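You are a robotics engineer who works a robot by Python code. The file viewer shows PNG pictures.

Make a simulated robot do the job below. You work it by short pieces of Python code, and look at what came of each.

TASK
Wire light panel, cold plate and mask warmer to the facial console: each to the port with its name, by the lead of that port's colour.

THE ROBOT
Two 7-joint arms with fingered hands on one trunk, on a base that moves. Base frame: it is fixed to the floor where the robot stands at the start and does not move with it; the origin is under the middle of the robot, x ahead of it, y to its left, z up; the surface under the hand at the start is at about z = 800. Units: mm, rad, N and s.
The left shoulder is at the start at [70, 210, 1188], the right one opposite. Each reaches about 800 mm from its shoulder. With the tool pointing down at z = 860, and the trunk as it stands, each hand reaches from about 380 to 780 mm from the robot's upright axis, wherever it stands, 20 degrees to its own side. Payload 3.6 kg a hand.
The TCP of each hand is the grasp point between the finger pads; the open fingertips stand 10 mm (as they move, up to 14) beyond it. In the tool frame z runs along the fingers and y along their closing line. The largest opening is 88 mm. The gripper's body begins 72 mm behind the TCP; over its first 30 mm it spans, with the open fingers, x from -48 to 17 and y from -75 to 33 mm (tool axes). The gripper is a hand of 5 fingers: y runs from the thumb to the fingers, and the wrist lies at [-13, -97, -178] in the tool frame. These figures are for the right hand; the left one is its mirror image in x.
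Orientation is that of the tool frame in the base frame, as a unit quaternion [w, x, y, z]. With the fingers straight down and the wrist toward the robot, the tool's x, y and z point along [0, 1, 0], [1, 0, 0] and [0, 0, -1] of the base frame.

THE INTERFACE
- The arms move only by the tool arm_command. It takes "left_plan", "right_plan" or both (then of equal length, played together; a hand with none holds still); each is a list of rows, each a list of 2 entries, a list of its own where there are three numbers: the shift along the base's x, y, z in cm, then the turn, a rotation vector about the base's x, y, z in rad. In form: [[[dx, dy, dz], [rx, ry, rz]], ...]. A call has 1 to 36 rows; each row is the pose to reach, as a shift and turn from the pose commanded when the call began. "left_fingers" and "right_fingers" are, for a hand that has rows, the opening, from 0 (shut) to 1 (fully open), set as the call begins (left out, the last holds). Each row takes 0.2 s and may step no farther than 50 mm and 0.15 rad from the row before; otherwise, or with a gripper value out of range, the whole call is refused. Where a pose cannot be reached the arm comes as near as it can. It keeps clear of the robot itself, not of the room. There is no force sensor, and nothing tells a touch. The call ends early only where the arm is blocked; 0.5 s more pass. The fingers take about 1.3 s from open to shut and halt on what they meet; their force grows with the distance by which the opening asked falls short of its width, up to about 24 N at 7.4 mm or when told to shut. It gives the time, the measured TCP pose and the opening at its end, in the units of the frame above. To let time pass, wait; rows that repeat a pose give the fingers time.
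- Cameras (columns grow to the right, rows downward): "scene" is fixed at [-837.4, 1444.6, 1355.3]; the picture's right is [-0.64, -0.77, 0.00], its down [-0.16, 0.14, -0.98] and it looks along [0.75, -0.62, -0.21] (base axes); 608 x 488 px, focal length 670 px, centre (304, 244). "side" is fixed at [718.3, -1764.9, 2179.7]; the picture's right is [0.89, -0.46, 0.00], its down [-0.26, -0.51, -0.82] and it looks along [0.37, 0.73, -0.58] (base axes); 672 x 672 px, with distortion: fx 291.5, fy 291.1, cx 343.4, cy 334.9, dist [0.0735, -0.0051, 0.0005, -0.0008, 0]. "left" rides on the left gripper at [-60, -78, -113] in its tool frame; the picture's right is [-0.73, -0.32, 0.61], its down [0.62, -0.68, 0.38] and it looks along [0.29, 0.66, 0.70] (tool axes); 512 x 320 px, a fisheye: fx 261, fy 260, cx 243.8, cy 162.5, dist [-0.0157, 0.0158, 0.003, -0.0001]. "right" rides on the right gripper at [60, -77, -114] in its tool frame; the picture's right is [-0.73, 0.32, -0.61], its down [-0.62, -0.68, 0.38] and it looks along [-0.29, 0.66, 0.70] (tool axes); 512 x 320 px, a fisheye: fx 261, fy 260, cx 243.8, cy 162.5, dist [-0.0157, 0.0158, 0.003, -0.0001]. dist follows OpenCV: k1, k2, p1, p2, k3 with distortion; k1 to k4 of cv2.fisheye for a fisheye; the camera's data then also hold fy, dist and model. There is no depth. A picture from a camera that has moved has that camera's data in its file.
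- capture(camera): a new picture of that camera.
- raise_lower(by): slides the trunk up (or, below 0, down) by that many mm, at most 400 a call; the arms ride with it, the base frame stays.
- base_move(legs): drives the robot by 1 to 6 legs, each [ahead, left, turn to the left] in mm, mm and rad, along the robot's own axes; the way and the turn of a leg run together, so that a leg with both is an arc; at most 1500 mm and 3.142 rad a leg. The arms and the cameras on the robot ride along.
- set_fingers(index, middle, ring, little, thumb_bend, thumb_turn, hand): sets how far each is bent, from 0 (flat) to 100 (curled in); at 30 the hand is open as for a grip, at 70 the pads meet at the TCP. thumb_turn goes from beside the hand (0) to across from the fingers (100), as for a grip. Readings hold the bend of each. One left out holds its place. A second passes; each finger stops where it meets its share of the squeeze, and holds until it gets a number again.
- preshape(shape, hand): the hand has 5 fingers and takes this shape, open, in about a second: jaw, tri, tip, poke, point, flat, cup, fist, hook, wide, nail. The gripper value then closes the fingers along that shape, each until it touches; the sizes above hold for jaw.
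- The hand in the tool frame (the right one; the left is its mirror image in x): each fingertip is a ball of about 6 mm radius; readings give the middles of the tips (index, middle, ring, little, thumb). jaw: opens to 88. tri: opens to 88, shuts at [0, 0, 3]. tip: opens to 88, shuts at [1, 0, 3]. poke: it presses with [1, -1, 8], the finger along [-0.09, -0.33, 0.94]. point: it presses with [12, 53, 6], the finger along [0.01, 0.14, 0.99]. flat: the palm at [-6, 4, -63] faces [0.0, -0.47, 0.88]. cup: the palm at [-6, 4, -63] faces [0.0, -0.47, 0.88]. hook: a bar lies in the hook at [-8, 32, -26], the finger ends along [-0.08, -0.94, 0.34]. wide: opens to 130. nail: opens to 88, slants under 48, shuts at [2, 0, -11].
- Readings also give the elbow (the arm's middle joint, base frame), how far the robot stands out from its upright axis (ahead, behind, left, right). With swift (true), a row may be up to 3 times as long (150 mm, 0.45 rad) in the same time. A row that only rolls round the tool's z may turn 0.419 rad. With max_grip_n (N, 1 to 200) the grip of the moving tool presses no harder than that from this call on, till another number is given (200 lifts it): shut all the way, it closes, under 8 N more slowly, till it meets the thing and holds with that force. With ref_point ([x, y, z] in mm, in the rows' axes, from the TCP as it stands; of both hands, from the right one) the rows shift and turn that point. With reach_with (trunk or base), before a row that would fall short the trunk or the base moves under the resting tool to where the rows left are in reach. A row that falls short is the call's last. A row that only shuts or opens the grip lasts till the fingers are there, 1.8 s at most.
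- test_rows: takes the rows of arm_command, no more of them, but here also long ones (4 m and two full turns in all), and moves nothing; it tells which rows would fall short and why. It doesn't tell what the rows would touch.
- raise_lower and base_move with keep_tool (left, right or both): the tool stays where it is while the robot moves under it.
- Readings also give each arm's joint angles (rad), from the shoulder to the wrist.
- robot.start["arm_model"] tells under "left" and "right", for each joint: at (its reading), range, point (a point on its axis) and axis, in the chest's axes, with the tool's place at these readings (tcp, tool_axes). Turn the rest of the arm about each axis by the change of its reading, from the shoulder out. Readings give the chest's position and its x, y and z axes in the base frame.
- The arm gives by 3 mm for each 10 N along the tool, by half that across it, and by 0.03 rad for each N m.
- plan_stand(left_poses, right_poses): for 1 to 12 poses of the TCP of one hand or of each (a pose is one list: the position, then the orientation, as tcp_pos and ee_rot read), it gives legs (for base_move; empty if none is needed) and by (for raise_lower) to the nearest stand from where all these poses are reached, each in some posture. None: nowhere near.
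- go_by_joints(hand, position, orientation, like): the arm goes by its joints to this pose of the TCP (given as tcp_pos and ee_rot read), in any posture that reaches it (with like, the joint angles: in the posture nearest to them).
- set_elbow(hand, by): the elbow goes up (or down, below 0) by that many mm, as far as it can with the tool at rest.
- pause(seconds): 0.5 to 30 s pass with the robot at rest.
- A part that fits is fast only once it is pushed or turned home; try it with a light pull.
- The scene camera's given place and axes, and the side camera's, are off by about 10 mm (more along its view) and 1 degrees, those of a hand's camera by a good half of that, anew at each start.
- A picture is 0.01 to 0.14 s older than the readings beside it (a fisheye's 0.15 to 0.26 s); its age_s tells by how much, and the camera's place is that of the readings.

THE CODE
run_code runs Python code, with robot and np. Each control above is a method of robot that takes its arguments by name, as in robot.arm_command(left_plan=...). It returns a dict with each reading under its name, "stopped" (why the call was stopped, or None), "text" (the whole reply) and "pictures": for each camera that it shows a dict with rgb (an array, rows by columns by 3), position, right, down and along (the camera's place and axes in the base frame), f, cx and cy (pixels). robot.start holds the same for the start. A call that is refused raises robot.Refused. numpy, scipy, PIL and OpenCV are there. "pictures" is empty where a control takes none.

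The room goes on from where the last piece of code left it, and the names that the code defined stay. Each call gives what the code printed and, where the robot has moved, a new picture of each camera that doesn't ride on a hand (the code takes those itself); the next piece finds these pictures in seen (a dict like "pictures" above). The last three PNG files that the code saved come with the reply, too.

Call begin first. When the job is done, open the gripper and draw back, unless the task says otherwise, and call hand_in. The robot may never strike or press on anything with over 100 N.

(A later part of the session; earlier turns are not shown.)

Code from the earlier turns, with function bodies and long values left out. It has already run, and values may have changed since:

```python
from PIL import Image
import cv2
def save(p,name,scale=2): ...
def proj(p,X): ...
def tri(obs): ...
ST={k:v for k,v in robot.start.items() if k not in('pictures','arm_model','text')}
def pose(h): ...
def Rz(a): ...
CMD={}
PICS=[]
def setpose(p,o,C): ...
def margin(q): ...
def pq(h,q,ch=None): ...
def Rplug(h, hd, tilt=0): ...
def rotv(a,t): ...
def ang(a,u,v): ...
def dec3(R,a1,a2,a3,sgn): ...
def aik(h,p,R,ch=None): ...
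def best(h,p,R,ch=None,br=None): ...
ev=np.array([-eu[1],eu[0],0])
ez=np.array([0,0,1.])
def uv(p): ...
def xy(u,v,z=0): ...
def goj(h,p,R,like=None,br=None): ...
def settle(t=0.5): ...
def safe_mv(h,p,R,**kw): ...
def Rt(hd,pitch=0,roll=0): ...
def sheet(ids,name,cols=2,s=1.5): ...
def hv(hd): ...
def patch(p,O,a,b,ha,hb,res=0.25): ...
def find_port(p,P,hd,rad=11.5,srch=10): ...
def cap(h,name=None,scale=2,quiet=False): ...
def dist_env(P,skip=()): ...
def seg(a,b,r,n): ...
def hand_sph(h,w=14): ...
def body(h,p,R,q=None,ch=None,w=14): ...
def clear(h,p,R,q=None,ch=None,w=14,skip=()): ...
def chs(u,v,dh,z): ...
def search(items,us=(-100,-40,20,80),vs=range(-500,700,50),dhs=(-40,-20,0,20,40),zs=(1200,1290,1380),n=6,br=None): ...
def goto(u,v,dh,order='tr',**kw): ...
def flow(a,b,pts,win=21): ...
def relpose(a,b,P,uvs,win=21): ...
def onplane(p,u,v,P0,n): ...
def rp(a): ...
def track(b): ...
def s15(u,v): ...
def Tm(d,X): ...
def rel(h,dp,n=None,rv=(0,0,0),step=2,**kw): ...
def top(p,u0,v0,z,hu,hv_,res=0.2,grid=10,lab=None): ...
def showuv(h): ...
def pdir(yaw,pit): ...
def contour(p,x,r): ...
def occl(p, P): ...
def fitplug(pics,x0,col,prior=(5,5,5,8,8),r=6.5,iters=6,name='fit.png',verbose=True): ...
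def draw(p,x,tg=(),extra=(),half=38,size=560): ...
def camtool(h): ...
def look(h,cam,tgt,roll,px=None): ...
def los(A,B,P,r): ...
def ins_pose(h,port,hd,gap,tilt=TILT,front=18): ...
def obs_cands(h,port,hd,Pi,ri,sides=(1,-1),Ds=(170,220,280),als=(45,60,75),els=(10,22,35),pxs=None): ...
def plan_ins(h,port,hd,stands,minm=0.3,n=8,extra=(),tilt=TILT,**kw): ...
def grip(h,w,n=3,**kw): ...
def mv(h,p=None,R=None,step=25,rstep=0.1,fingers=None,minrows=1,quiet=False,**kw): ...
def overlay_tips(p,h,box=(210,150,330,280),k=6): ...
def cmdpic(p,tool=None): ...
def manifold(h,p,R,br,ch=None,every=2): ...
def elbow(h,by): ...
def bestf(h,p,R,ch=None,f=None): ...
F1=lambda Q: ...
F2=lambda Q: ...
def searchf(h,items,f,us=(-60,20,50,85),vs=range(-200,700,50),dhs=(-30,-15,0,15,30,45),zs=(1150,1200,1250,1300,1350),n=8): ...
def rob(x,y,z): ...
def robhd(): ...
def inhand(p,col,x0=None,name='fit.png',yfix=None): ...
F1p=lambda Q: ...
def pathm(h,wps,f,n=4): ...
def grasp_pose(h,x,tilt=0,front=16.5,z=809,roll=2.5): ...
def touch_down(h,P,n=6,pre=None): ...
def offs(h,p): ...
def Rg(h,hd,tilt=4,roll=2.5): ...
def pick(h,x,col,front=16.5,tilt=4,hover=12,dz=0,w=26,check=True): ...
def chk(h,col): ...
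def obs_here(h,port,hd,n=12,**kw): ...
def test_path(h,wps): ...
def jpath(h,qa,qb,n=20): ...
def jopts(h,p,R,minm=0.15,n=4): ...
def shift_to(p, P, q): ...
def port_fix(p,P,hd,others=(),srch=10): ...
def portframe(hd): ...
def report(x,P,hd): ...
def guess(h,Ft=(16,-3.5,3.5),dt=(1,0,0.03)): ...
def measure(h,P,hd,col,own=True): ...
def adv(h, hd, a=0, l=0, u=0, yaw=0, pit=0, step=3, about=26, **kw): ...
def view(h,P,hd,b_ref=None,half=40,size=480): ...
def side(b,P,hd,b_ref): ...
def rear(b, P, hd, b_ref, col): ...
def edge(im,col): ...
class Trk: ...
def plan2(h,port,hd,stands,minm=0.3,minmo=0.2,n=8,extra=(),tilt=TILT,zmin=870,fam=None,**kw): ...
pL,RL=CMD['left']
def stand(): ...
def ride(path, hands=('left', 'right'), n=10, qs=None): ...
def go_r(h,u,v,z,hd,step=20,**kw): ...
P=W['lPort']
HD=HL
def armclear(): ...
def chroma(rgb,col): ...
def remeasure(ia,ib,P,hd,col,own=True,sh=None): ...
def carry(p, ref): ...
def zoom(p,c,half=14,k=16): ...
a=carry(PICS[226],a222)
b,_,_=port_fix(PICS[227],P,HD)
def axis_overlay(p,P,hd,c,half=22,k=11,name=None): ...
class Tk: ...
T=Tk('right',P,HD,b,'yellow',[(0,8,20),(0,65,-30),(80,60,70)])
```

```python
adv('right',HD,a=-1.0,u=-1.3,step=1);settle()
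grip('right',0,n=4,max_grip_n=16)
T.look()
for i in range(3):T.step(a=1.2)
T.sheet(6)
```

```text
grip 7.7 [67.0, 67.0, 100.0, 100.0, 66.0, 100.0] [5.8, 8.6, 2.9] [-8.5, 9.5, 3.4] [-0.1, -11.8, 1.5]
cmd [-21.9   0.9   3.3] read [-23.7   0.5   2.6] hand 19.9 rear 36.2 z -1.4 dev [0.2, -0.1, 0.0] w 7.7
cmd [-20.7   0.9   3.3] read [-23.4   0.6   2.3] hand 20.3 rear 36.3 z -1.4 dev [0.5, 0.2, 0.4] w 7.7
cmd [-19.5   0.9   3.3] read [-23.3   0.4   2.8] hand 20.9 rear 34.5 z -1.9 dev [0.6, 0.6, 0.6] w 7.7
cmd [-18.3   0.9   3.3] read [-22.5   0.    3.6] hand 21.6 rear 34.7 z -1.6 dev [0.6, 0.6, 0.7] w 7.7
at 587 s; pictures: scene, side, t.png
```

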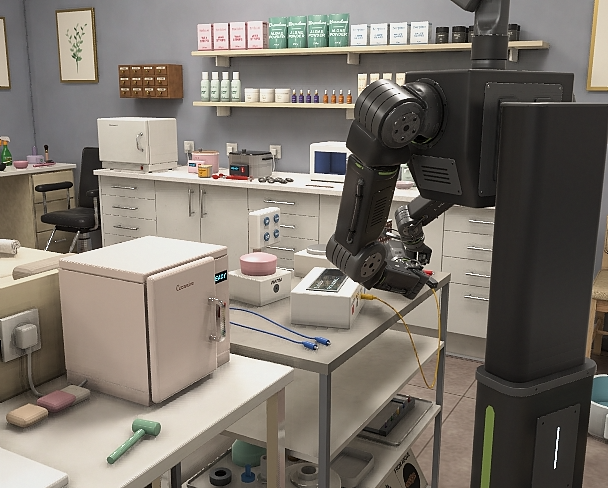

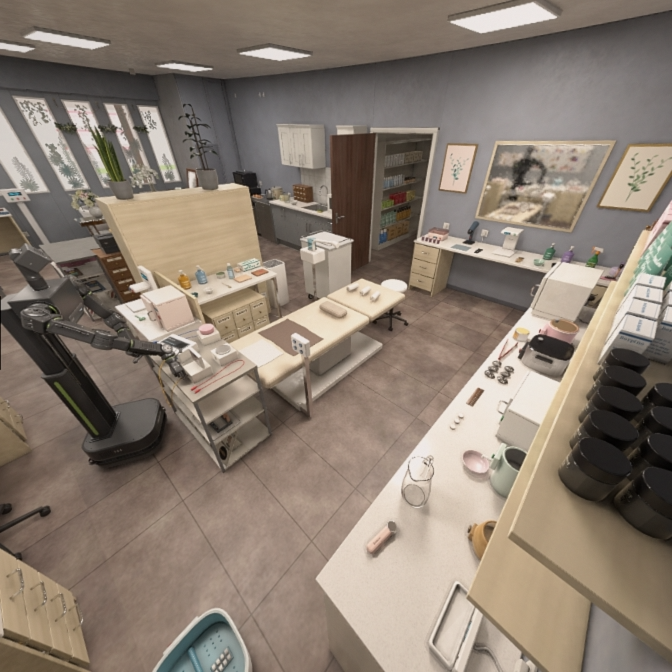

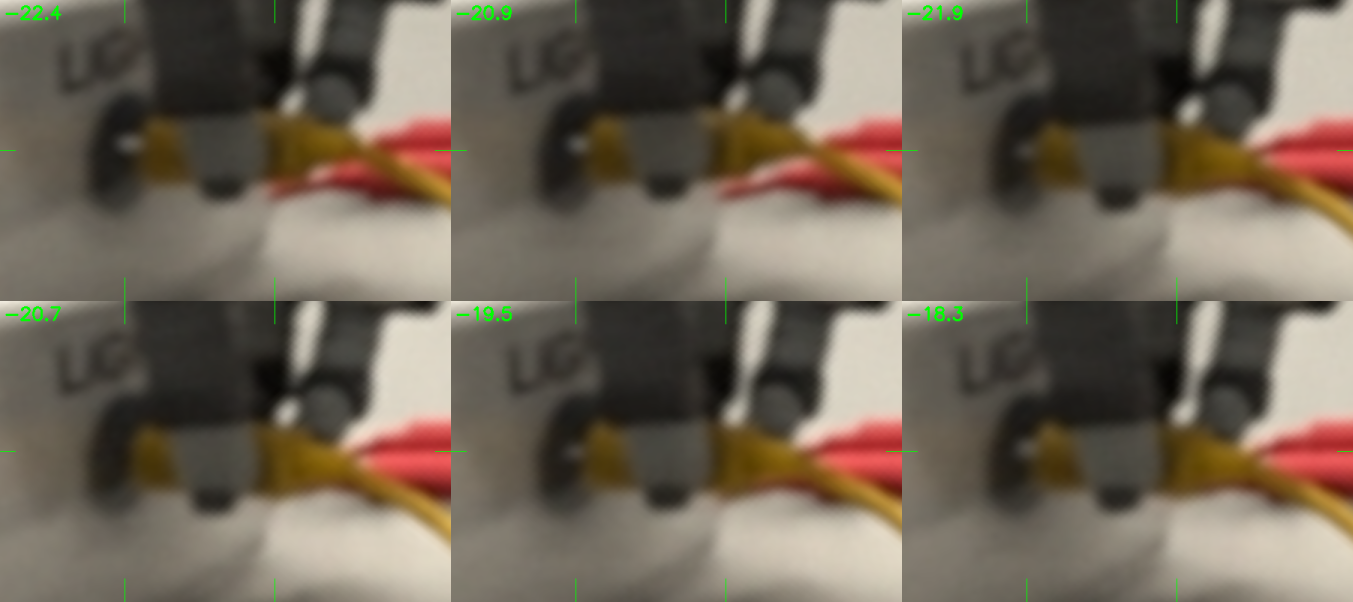

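```python
adv('right',HD,u=0.6,step=1);settle()
grip('right',0,n=4,max_grip_n=24)
T.look()
for i in range(4):
    T.step(a=1.1)
    if T.e[0]<31.6 or T.dv[0]-T.dv[2]>1.0:break
T.sheet(6)
```

```text
grip 8.6 [67.0, 69.0, 100.0, 100.0, 65.0, 100.0] [0.8, 8.5, 2.6] [-10.3, 8.4, 2.5] [-2.8, -12.1, 2.2]
cmd [-18.3   0.9   3.9] read [-22.   -0.1   3. ] hand 22.1 rear 33.0 z -0.1 dev [0.0, -0.4, -0.3] w 6.8
cmd [-17.2   0.9   3.9] read [-20.3   0.5   3.5] hand 22.2 rear 33.9 z -0.7 dev [0.6, 0.3, 0.4] w 7.1
cmd [-16.1   0.9   3.9] read [-20.3   0.5   3.5] hand 22.2 rear 33.8 z -0.7 dev [0.5, 0.3, 0.3] w 7.1
cmd [-15.    0.9   3.9] read [-20.7  -1.9   3.1] hand nan rear 33.8 z -0.5 dev [-0.1, -0.3, -0.7] w 5.9
cmd [-13.9   0.9   3.9] read [-19.1   0.9   3.5] hand nan rear 32.6 z -0.4 dev [0.1, -0.1, -0.5] w 7.0
at 594 s; pictures: scene, side, t.png
```

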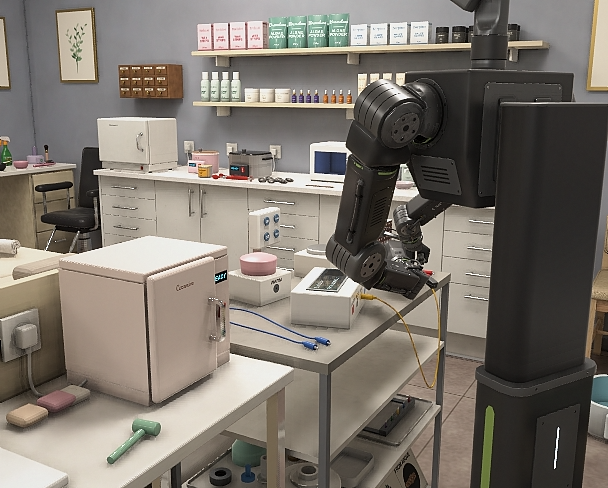

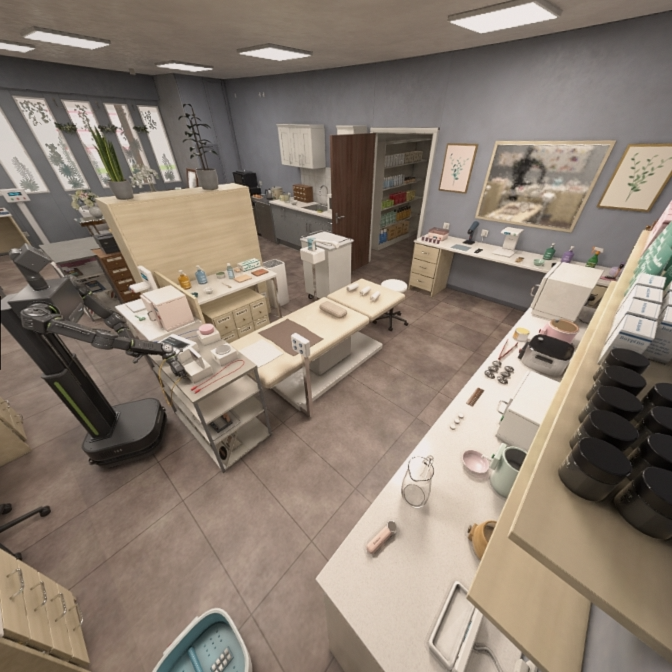

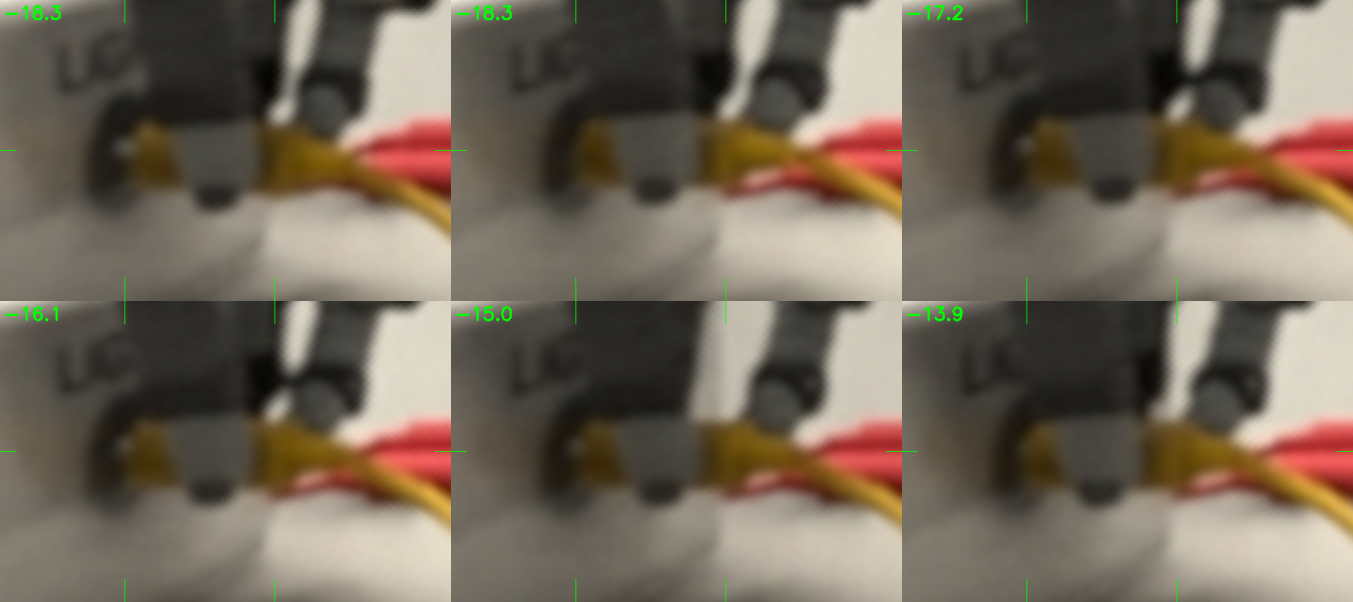

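```python
print(ST['right_fingertips'],ST['right_bend']);save(T.a,'r0.png',2)
for i in range(3):
    T.step(a=1.0);print(ST['right_fingertips'])
    if T.e[0]<31.3 or T.dv[0]-T.dv[2]>1.6:break
T.sheet(6);save(T.a,'r.png',2)
```

```text
[[6.2, 8.7, 3.7], [-10.3, 9.0, 3.1], [-21.1, -3.6, -54.5], [-30.9, -3.5, -59.2], [-2.8, -11.0, 2.5]] [67.0, 68.0, 100.0, 100.0, 65.0, 100.0]
cmd [-12.9   0.9   3.9] read [-18.    1.2   3.4] hand nan rear 32.4 z -0.5 dev [0.6, 0.5, 0.3] w 7.0
[[6.2, 8.7, 3.7], [-10.3, 9.0, 3.1], [-21.1, -3.6, -54.5], [-30.9, -3.5, -59.2], [-2.8, -11.0, 2.5]]
cmd [-11.9   0.9   3.9] read [-17.8   1.1   3.2] hand nan rear 31.9 z -1.0 dev [0.7, 0.7, 0.3] w 6.5
[[6.2, 8.7, 3.7], [-10.3, 9.0, 3.1], [-21.1, -3.6, -54.5], [-30.9, -3.5, -59.2], [-2.8, -11.0, 2.5]]
cmd [-10.9   0.9   3.9] read [-17.6   1.1   3. ] hand nan rear 32.0 z -1.1 dev [0.9, 0.8, 0.4] w 6.5
[[6.2, 8.7, 3.7], [-10.3, 9.0, 3.1], [-21.1, -3.6, -54.5], [-30.9, -3.5, -59.2], [-2.8, -11.0, 2.5]]
at 597 s; pictures: scene, side, r0.png, t.png, r.png
```

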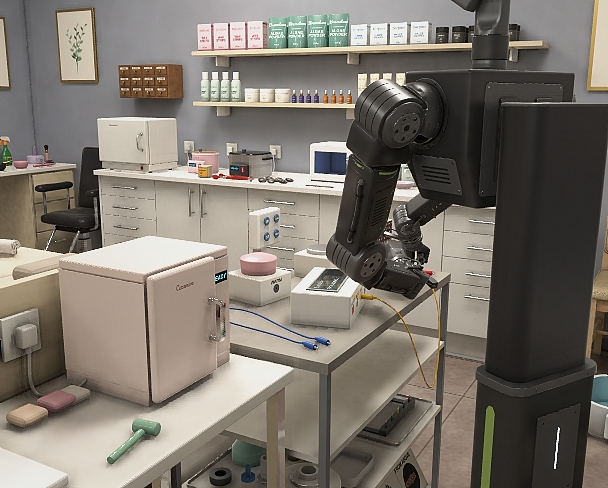

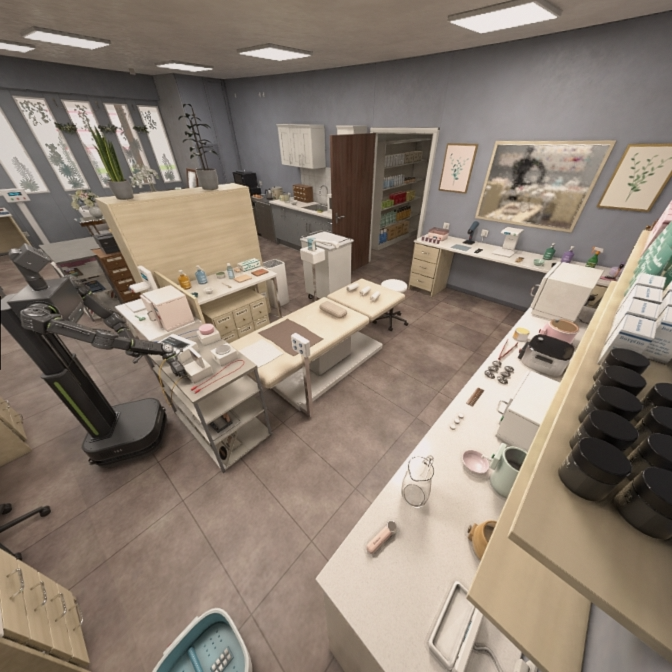

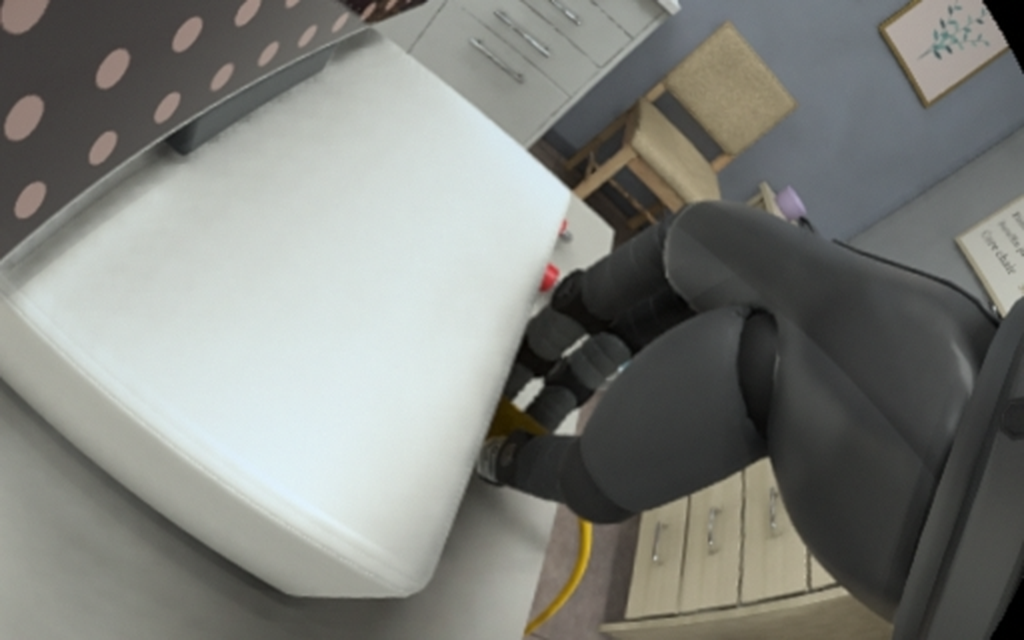

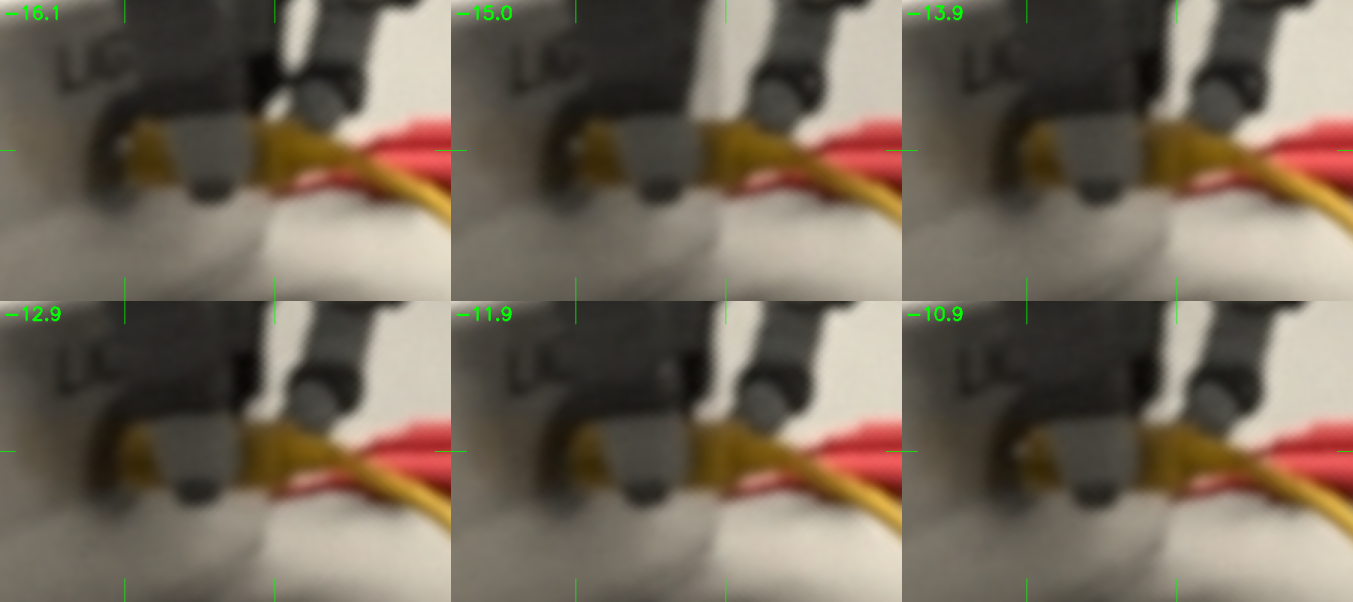

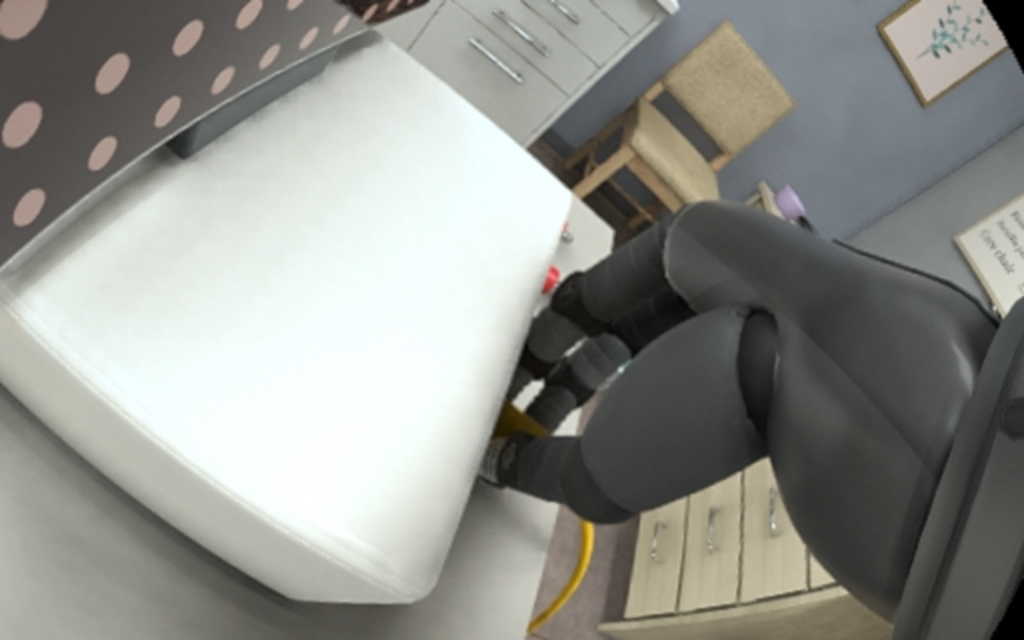

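```python
T.hm=0
T.step(a=-6.5)
grip('right',19);T.look()
T.step(a=-3,u=-0.5)
T.sheet(3);print(ST['right_fingertips'])
```

```text
cmd [-17.4   0.9   3.9] read [-21.1   1.5   3.4] hand -2.4 rear 32.1 z -0.9 dev [0.2, -0.1, -0.2] w 5.6
grip 19.5 [61.0, 62.0, 95.0, 97.0, 61.0, 100.0] [6.9, 15.3, 3.4] [-6.5, 15.6, 3.3] [0.3, -16.3, 3.3]
cmd [-17.4   0.9   3.9] read [-20.6   1.4   3.8] hand -1.4 rear 32.8 z -1.6 dev [0.4, 0.2, 0.0] w 19.5
cmd [-20.4   0.9   3.4] read [-21.2   1.9   2.7] hand -4.2 rear 32.8 z -1.4 dev [0.3, 0.0, -0.1] w 19.5
[[6.9, 15.3, 3.4], [-6.5, 15.6, 3.3], [-21.1, -5.8, -46.6], [-29.7, -6.8, -52.3], [0.3, -16.3, 3.3]]
at 602 s; pictures: scene, side, t.png
```

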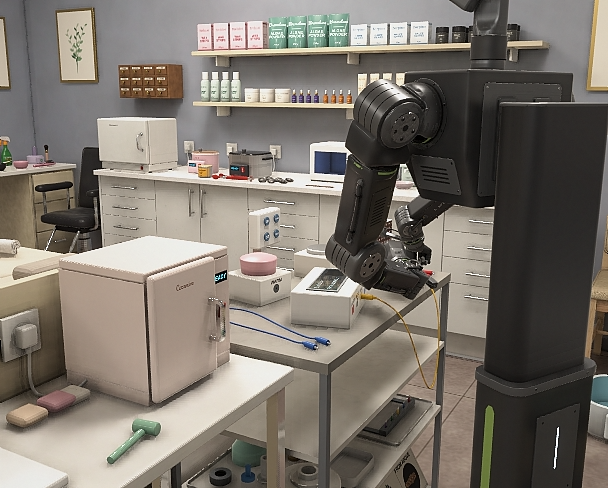

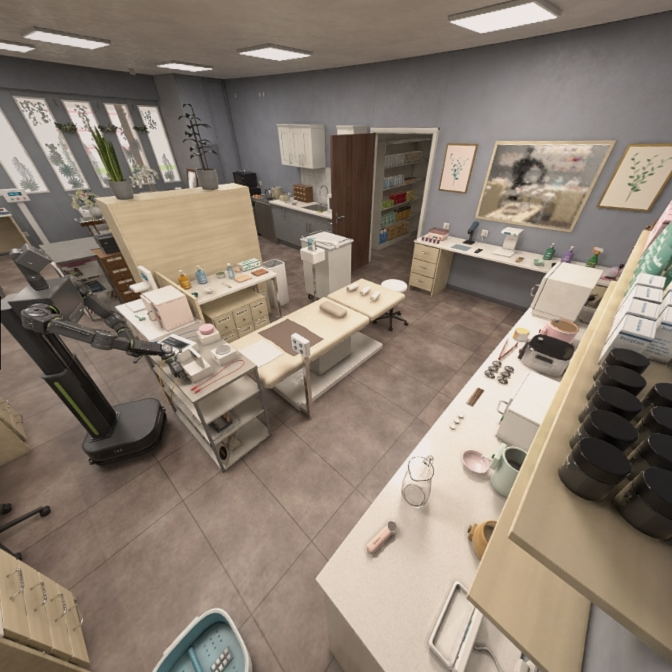

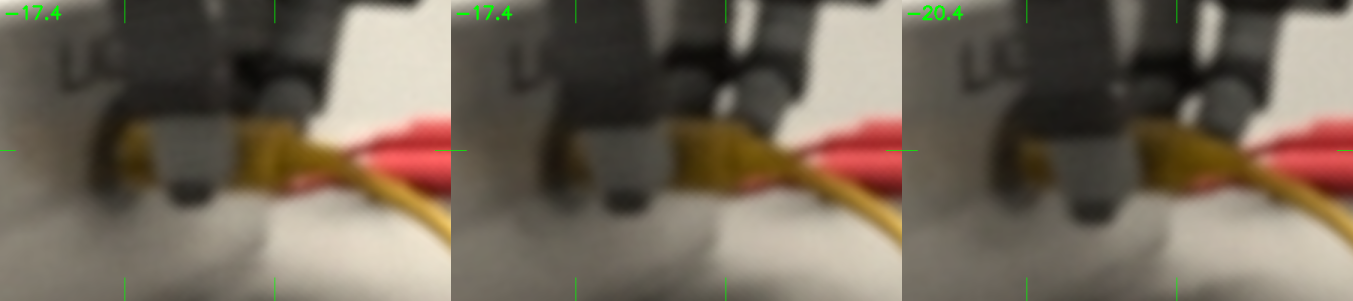

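```python
adv('right',HD,a=0,l=-0.6,u=-0.3,pit=2.5,about=0);T.look()
grip('right',0,n=8,max_grip_n=24);T.look()
for i in range(7):
    T.step(a=2 if i<2 else 1.2)
    if T.e[0]<30.6 or T.dv[0]-T.dv[2]>1.6:break
print(ST['right_fingertips'])
T.sheet(9);save(T.a,'r.png',2)
```

```text
cmd [-20.4   0.3   3.1] read [-22.8   0.8   2.4] hand -5.5 rear 33.0 z -1.4 dev [0.0, 0.0, -0.2] w 19.5
grip 6.9 [66.0, 66.0, 100.0, 100.0, 66.0, 100.0] [8.3, 9.4, 3.2] [-6.5, 11.6, 3.0] [-0.8, -9.4, 2.0]
cmd [-20.4   0.3   3.1] read [-23.    0.5   2.3] hand nan rear 34.7 z -1.4 dev [0.5, 0.4, 0.3] w 6.9
cmd [-18.4   0.3   3.1] read [-22.5  -0.3   1.9] hand nan rear 34.7 z -1.6 dev [0.9, 1.2, 0.6] w 6.9
cmd [-16.4   0.3   3.1] read [-21.3   1.3   1.5] hand nan rear 33.5 z -1.3 dev [0.5, 0.3, 0.1] w 7.8
cmd [-15.2   0.3   3.1] read [-21.    1.4   1.7] hand nan rear 32.1 z -1.4 dev [1.2, 1.0, 0.7] w 8.0
cmd [-14.    0.3   3.1] read [-21.    0.8   3. ] hand nan rear 32.4 z -1.9 dev [1.4, 0.9, 0.7] w 8.0
cmd [-12.8   0.3   3.1] read [-20.4   0.2   2.8] hand nan rear 32.6 z -0.5 dev [1.5, 0.9, 0.8] w 7.7
cmd [-11.6   0.3   3.1] read [-16.    0.2   1.7] hand nan rear 29.1 z -0.4 dev [0.7, 0.8, 0.2] w 7.7
[[5.1, 9.9, 3.4], [-5.5, 10.1, 2.2], [-20.8, -4.6, -55.0], [-32.1, -5.1, -59.1], [-1.3, -9.7, 2.2]]
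at 613 s; pictures: scene, side, t.png, r.png
```

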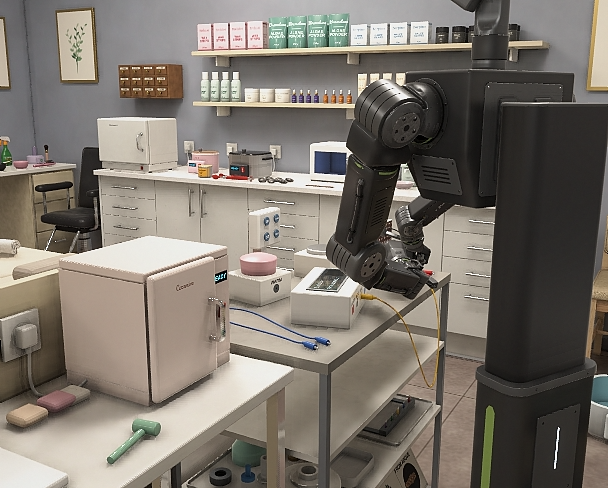

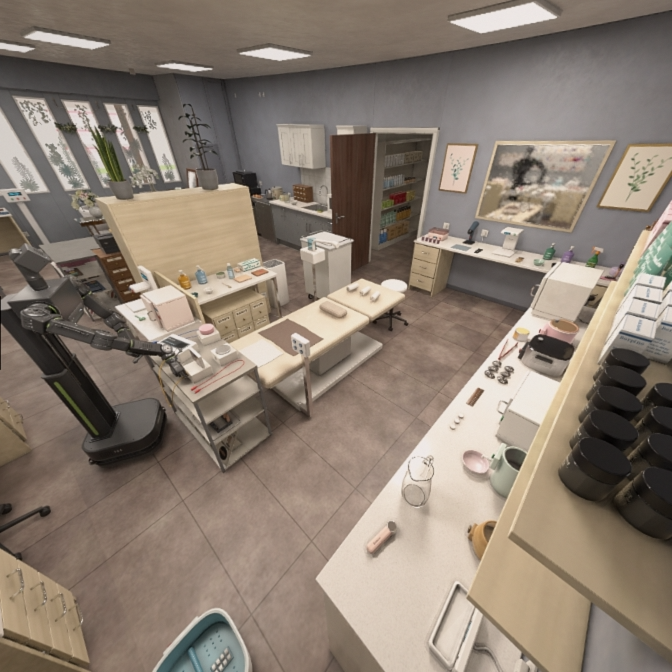

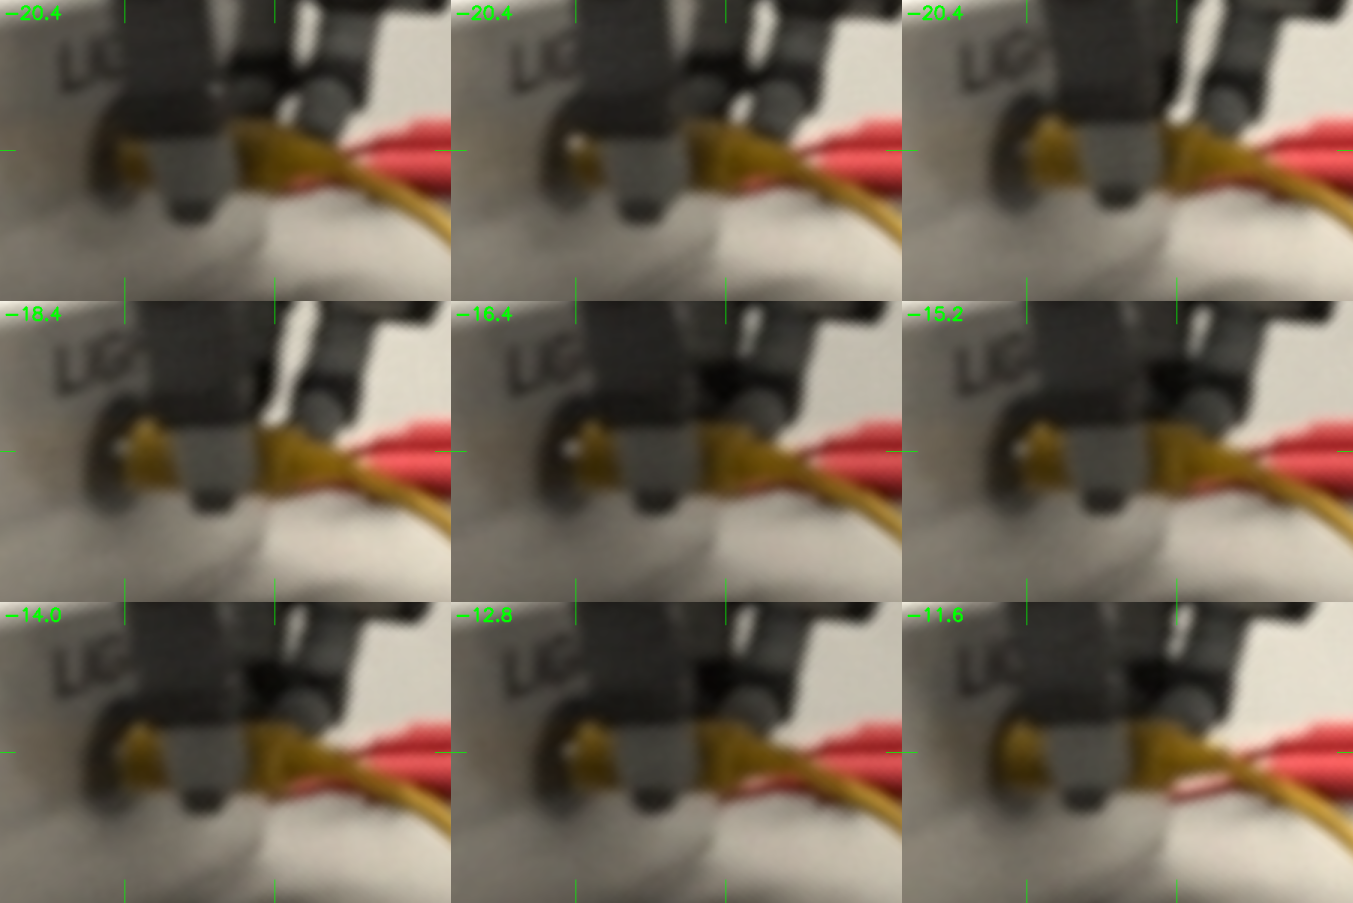

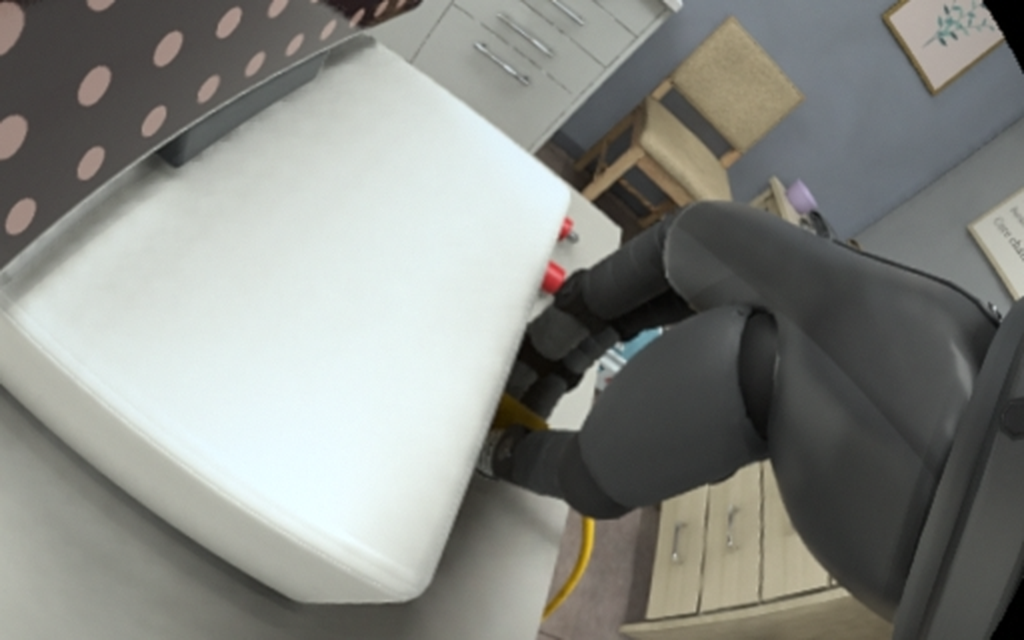

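```python
T.step(a=0.8)
T.step(a=-4.0)
T.step(a=-2.8)
T.step(a=2.8)
grip('right',20);T.look()
adv('right',HD,a=-5,u=22,step=4);T.look()
T.sheet(6)
```

```text
cmd [-10.8   0.3   3.1] read [-15.9  -0.1   1.6] hand nan rear 28.9 z -0.5 dev [0.8, 0.7, 0.2] w 7.7
cmd [-14.8   0.3   3.1] read [-17.9   0.6   2.8] hand nan rear 29.1 z -0.7 dev [0.1, -0.2, -0.5] w 7.7
cmd [-17.6   0.3   3.1] read [-19.2  -0.1   2.8] hand nan rear 30.0 z -0.7 dev [-0.6, -0.7, -1.1] w 7.7
cmd [-14.8   0.3   3.1] read [-16.9  -0.    1.3] hand nan rear 28.9 z -0.4 dev [0.5, -0.0, -0.2] w 7.6
grip 20.7 [61.0, 61.0, 95.0, 96.0, 60.0, 100.0] [7.3, 16.3, 3.0] [-7.2, 16.3, 4.4] [0.5, -17.3, 2.2]
cmd [-14.8   0.3   3.1] read [-15.   -0.8   2.4] hand nan rear 29.6 z -0.1 dev [0.5, 0.2, -0.0] w 20.7
cmd [-19.8   0.3  25.1] read [-22.   -0.9  24.9] hand nan rear 29.4 z -0.2 dev [0.4, 0.2, -0.0] w 20.7
at 623 s; pictures: scene, side, t.png
```

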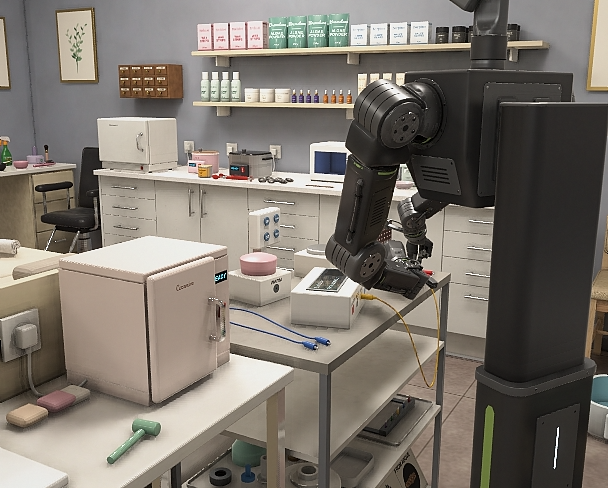

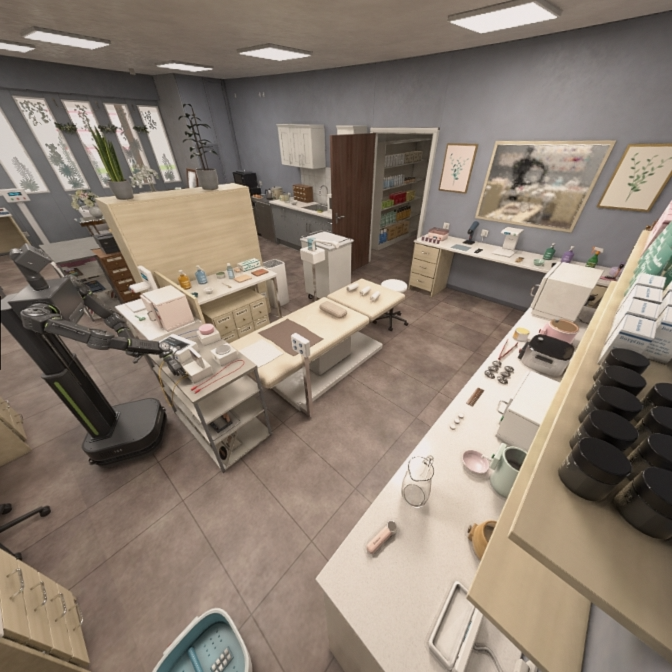

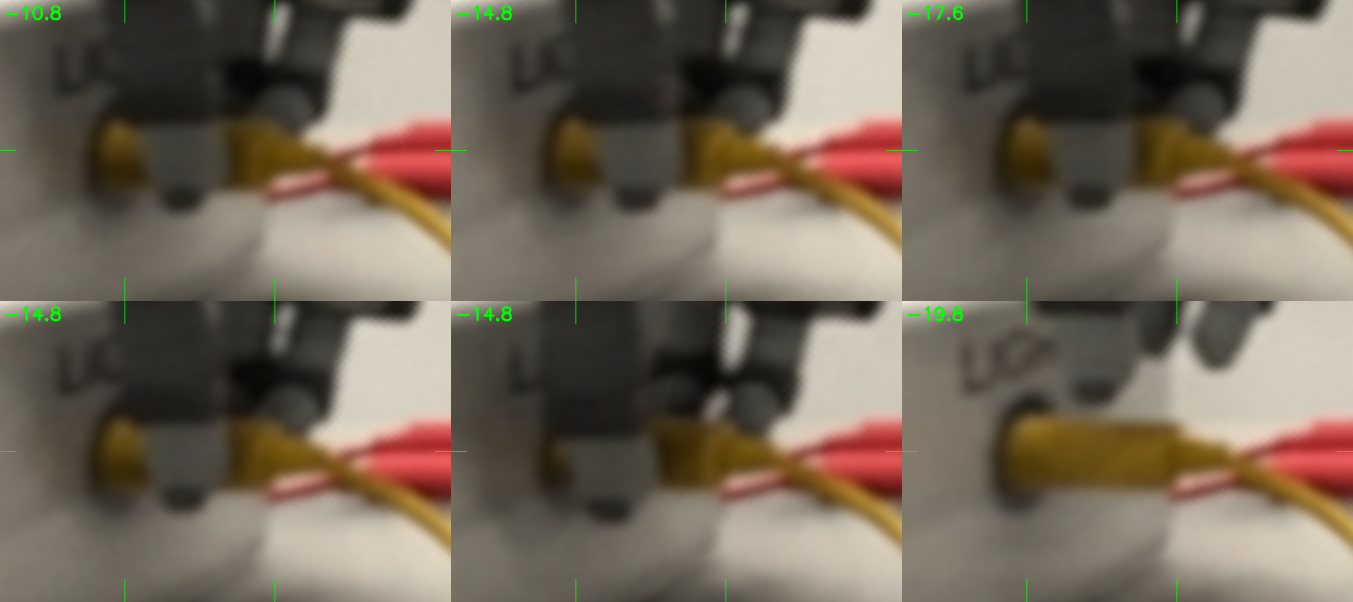

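```python
p,R=CMD['right'];safe_mv('right',p-hv(HD)*35+ez*70,R,step=12)
settle();pr=cap('right','r0.png',2)
po,Ro=CMD['left']
safe_mv('left',po+ez*40+ev*80,Ro,step=20)
safe_mv('left',rob(390,60,1050),Rz(5)@RL,step=20);armclear()
go_r('right',360,-150,1010,20)
go_r('right',440,-75,1010,20)
goto(20,400,-10,keep_tool='right')
go_r('right',470,-65,930,20)
settle();ids=[cap('right')['id']]
go_r('right',455,-70,880,-5)
settle();ids.append(cap('right')['id'])
sheet(ids,'s.png',cols=1,s=2.2)
```

```text
right uv [ 351.3 -192.9  934.7] cmd [ 353.5 -192.8  934.8] w 20.7 q [1.43, 0.76, -2.07, 1.44, -2.36, 1.19, -0.94]
pic 302 right [ 417.5   45.3 1042.4]
left uv [383.4  96.7 965.7] cmd [383.2  97.5 968. ] w 13.0 q [0.33, 0.28, -1.32, 1.6, -1.5, -0.93, 1.78]
left uv [ 391.9  251.3 1050.5] cmd [ 390.7  254.9 1050. ] w 13.0 q [0.18, 0.75, -1.3, 2.19, -1.52, -1.05, 1.35]
  arm-arm 276 left [(147.0, 'console', 12), (153.0, 'cabinet', 43)] right [(71.0, 'light', 0), (89.0, 'panel', 35)]
right uv [ 355.6 -151.3 1010.3] cmd [ 360. -150. 1010.] w 20.7 q [1.67, 0.76, -2.16, 1.68, -2.22, 1.35, -0.89]
right uv [ 437.6  -75.3 1010.5] cmd [ 440.  -75. 1010.] w 20.7 q [1.7, 0.4, -2.24, 1.47, -2.01, 1.34, -0.79]
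base None [-129.6, 378.6, 0.212]
 at uv [ 18.2 399.8] dh -9.353294743226549
right uv [468.3 -62.7 928.4] cmd [470. -65. 930.] w 20.7 q [1.59, 0.74, -2.37, 1.53, -2.13, 1.25, -0.59]
pic 303 right [ 482.1  210.  1035.1]
right uv [456.2 -68.7 877. ] cmd [455. -70. 880.] w 20.7 q [1.39, 0.62, -2.26, 1.21, -1.89, 1.32, -0.42]
pic 304 right [507.9 182.3 982.6]
at 641 s; pictures: scene, side, r0.png, s.png
```

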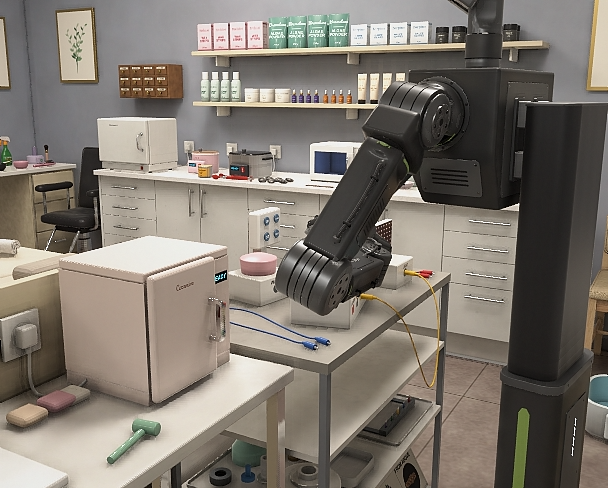

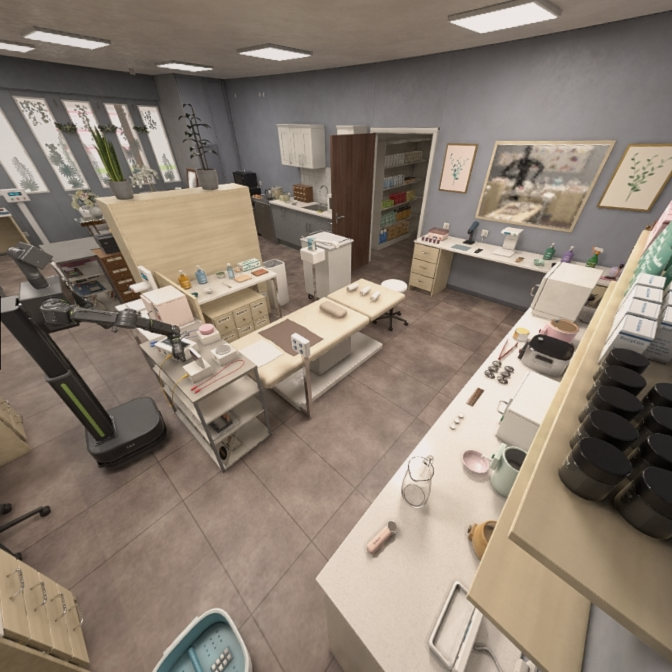

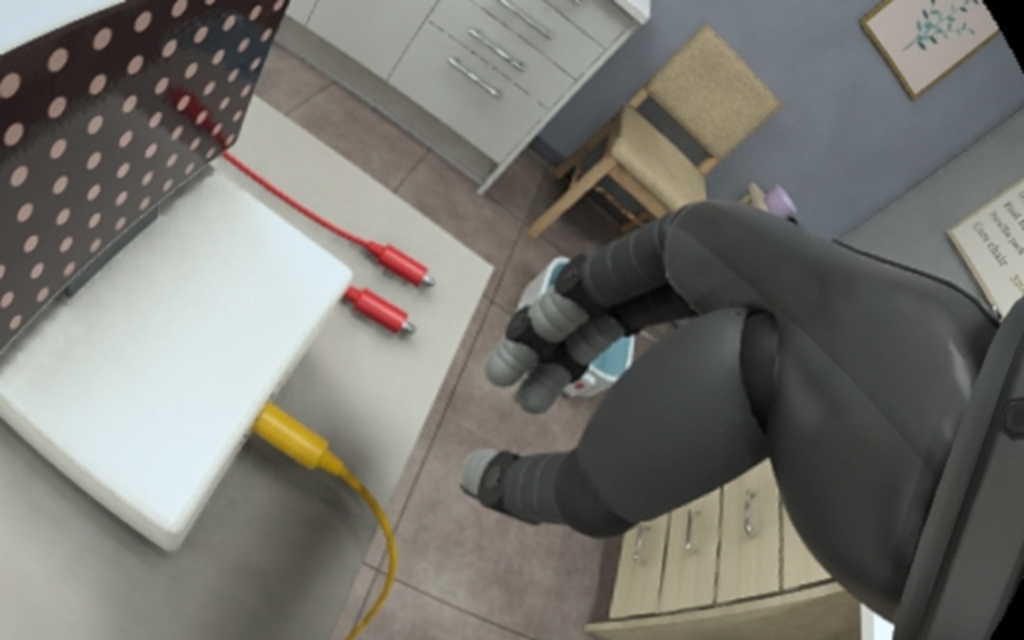

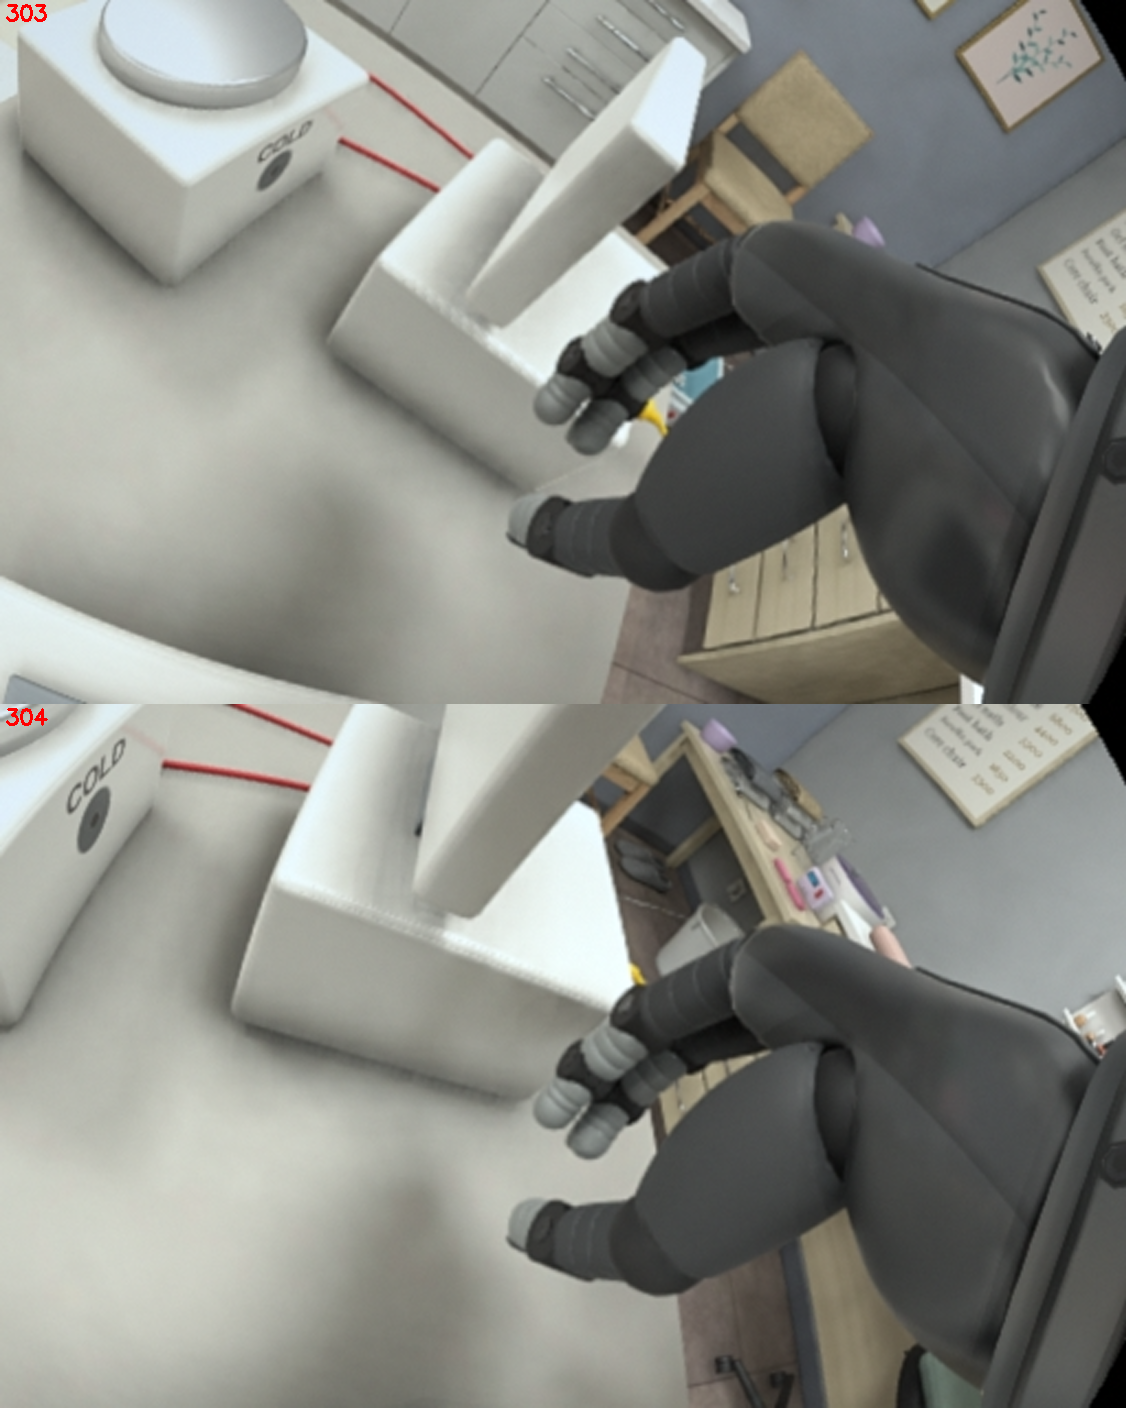

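```python
go_r('right',500,-70,900,20);settle();ids.append(cap('right')['id'])
go_r('right',520,-80,1025,20)
go_r('right',535,-190,1025,20);settle();ids.append(cap('right')['id'])
HCO=18.7
ob=[];ims=[]
for i in [217]+ids:
    Q,q,c,im=find_port(PICS[i],xy(611,-173,840),HCO,srch=14);print(i,uv(Q),c,q);ims.append(im)
    if c>0.8:ob.append((PICS[i],*q))
X,e=tri(ob);print(uv(X),e)
Image.fromarray(np.hstack(ims)).save('ports.png')
Image.fromarray(np.hstack([top(PICS[i],610,-180,872,140,100,res=0.35) for i in (ids[2],ids[3])])).save('t.png')
```

```text
right uv [499.4 -68.5 897.2] cmd [500. -70. 900.] w 20.7 q [1.46, 0.65, -2.3, 1.3, -2.1, 1.19, -0.68]
pic 305 right [ 511.5  216.6 1004.4]
right uv [ 522.2  -79.  1025.5] cmd [ 520.  -80. 1025.] w 20.7 q [1.74, 0.76, -2.24, 1.45, -2.01, 1.37, -0.85]
right uv [ 534.8 -187.4 1023. ] cmd [ 535. -190. 1025.] w 20.7 q [1.66, 0.8, -2.22, 1.09, -1.97, 1.18, -1.17]
pic 306 right [ 585.5  118.6 1131.3]
217 [ 611.  -173.7  839. ] 0.9504426717758179 [182.8  22.4]
303 [ 611.2 -169.8  841. ] 0.9669491052627563 [124.1  77.2]
304 [ 611.  -172.3  836. ] 0.9463339447975159 [42.3 52.4]
305 [ 611.  -172.5  837.8] 0.9504607915878296 [153.3  76.1]
306 [ 611.  -173.5  826. ] 0.3382689356803894 [ 90.8 233. ]
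[ 609.4 -167.9  841.8] [0.8 1.3 1.4 0.3]
at 648 s; pictures: scene, side, ports.png, t.png
```

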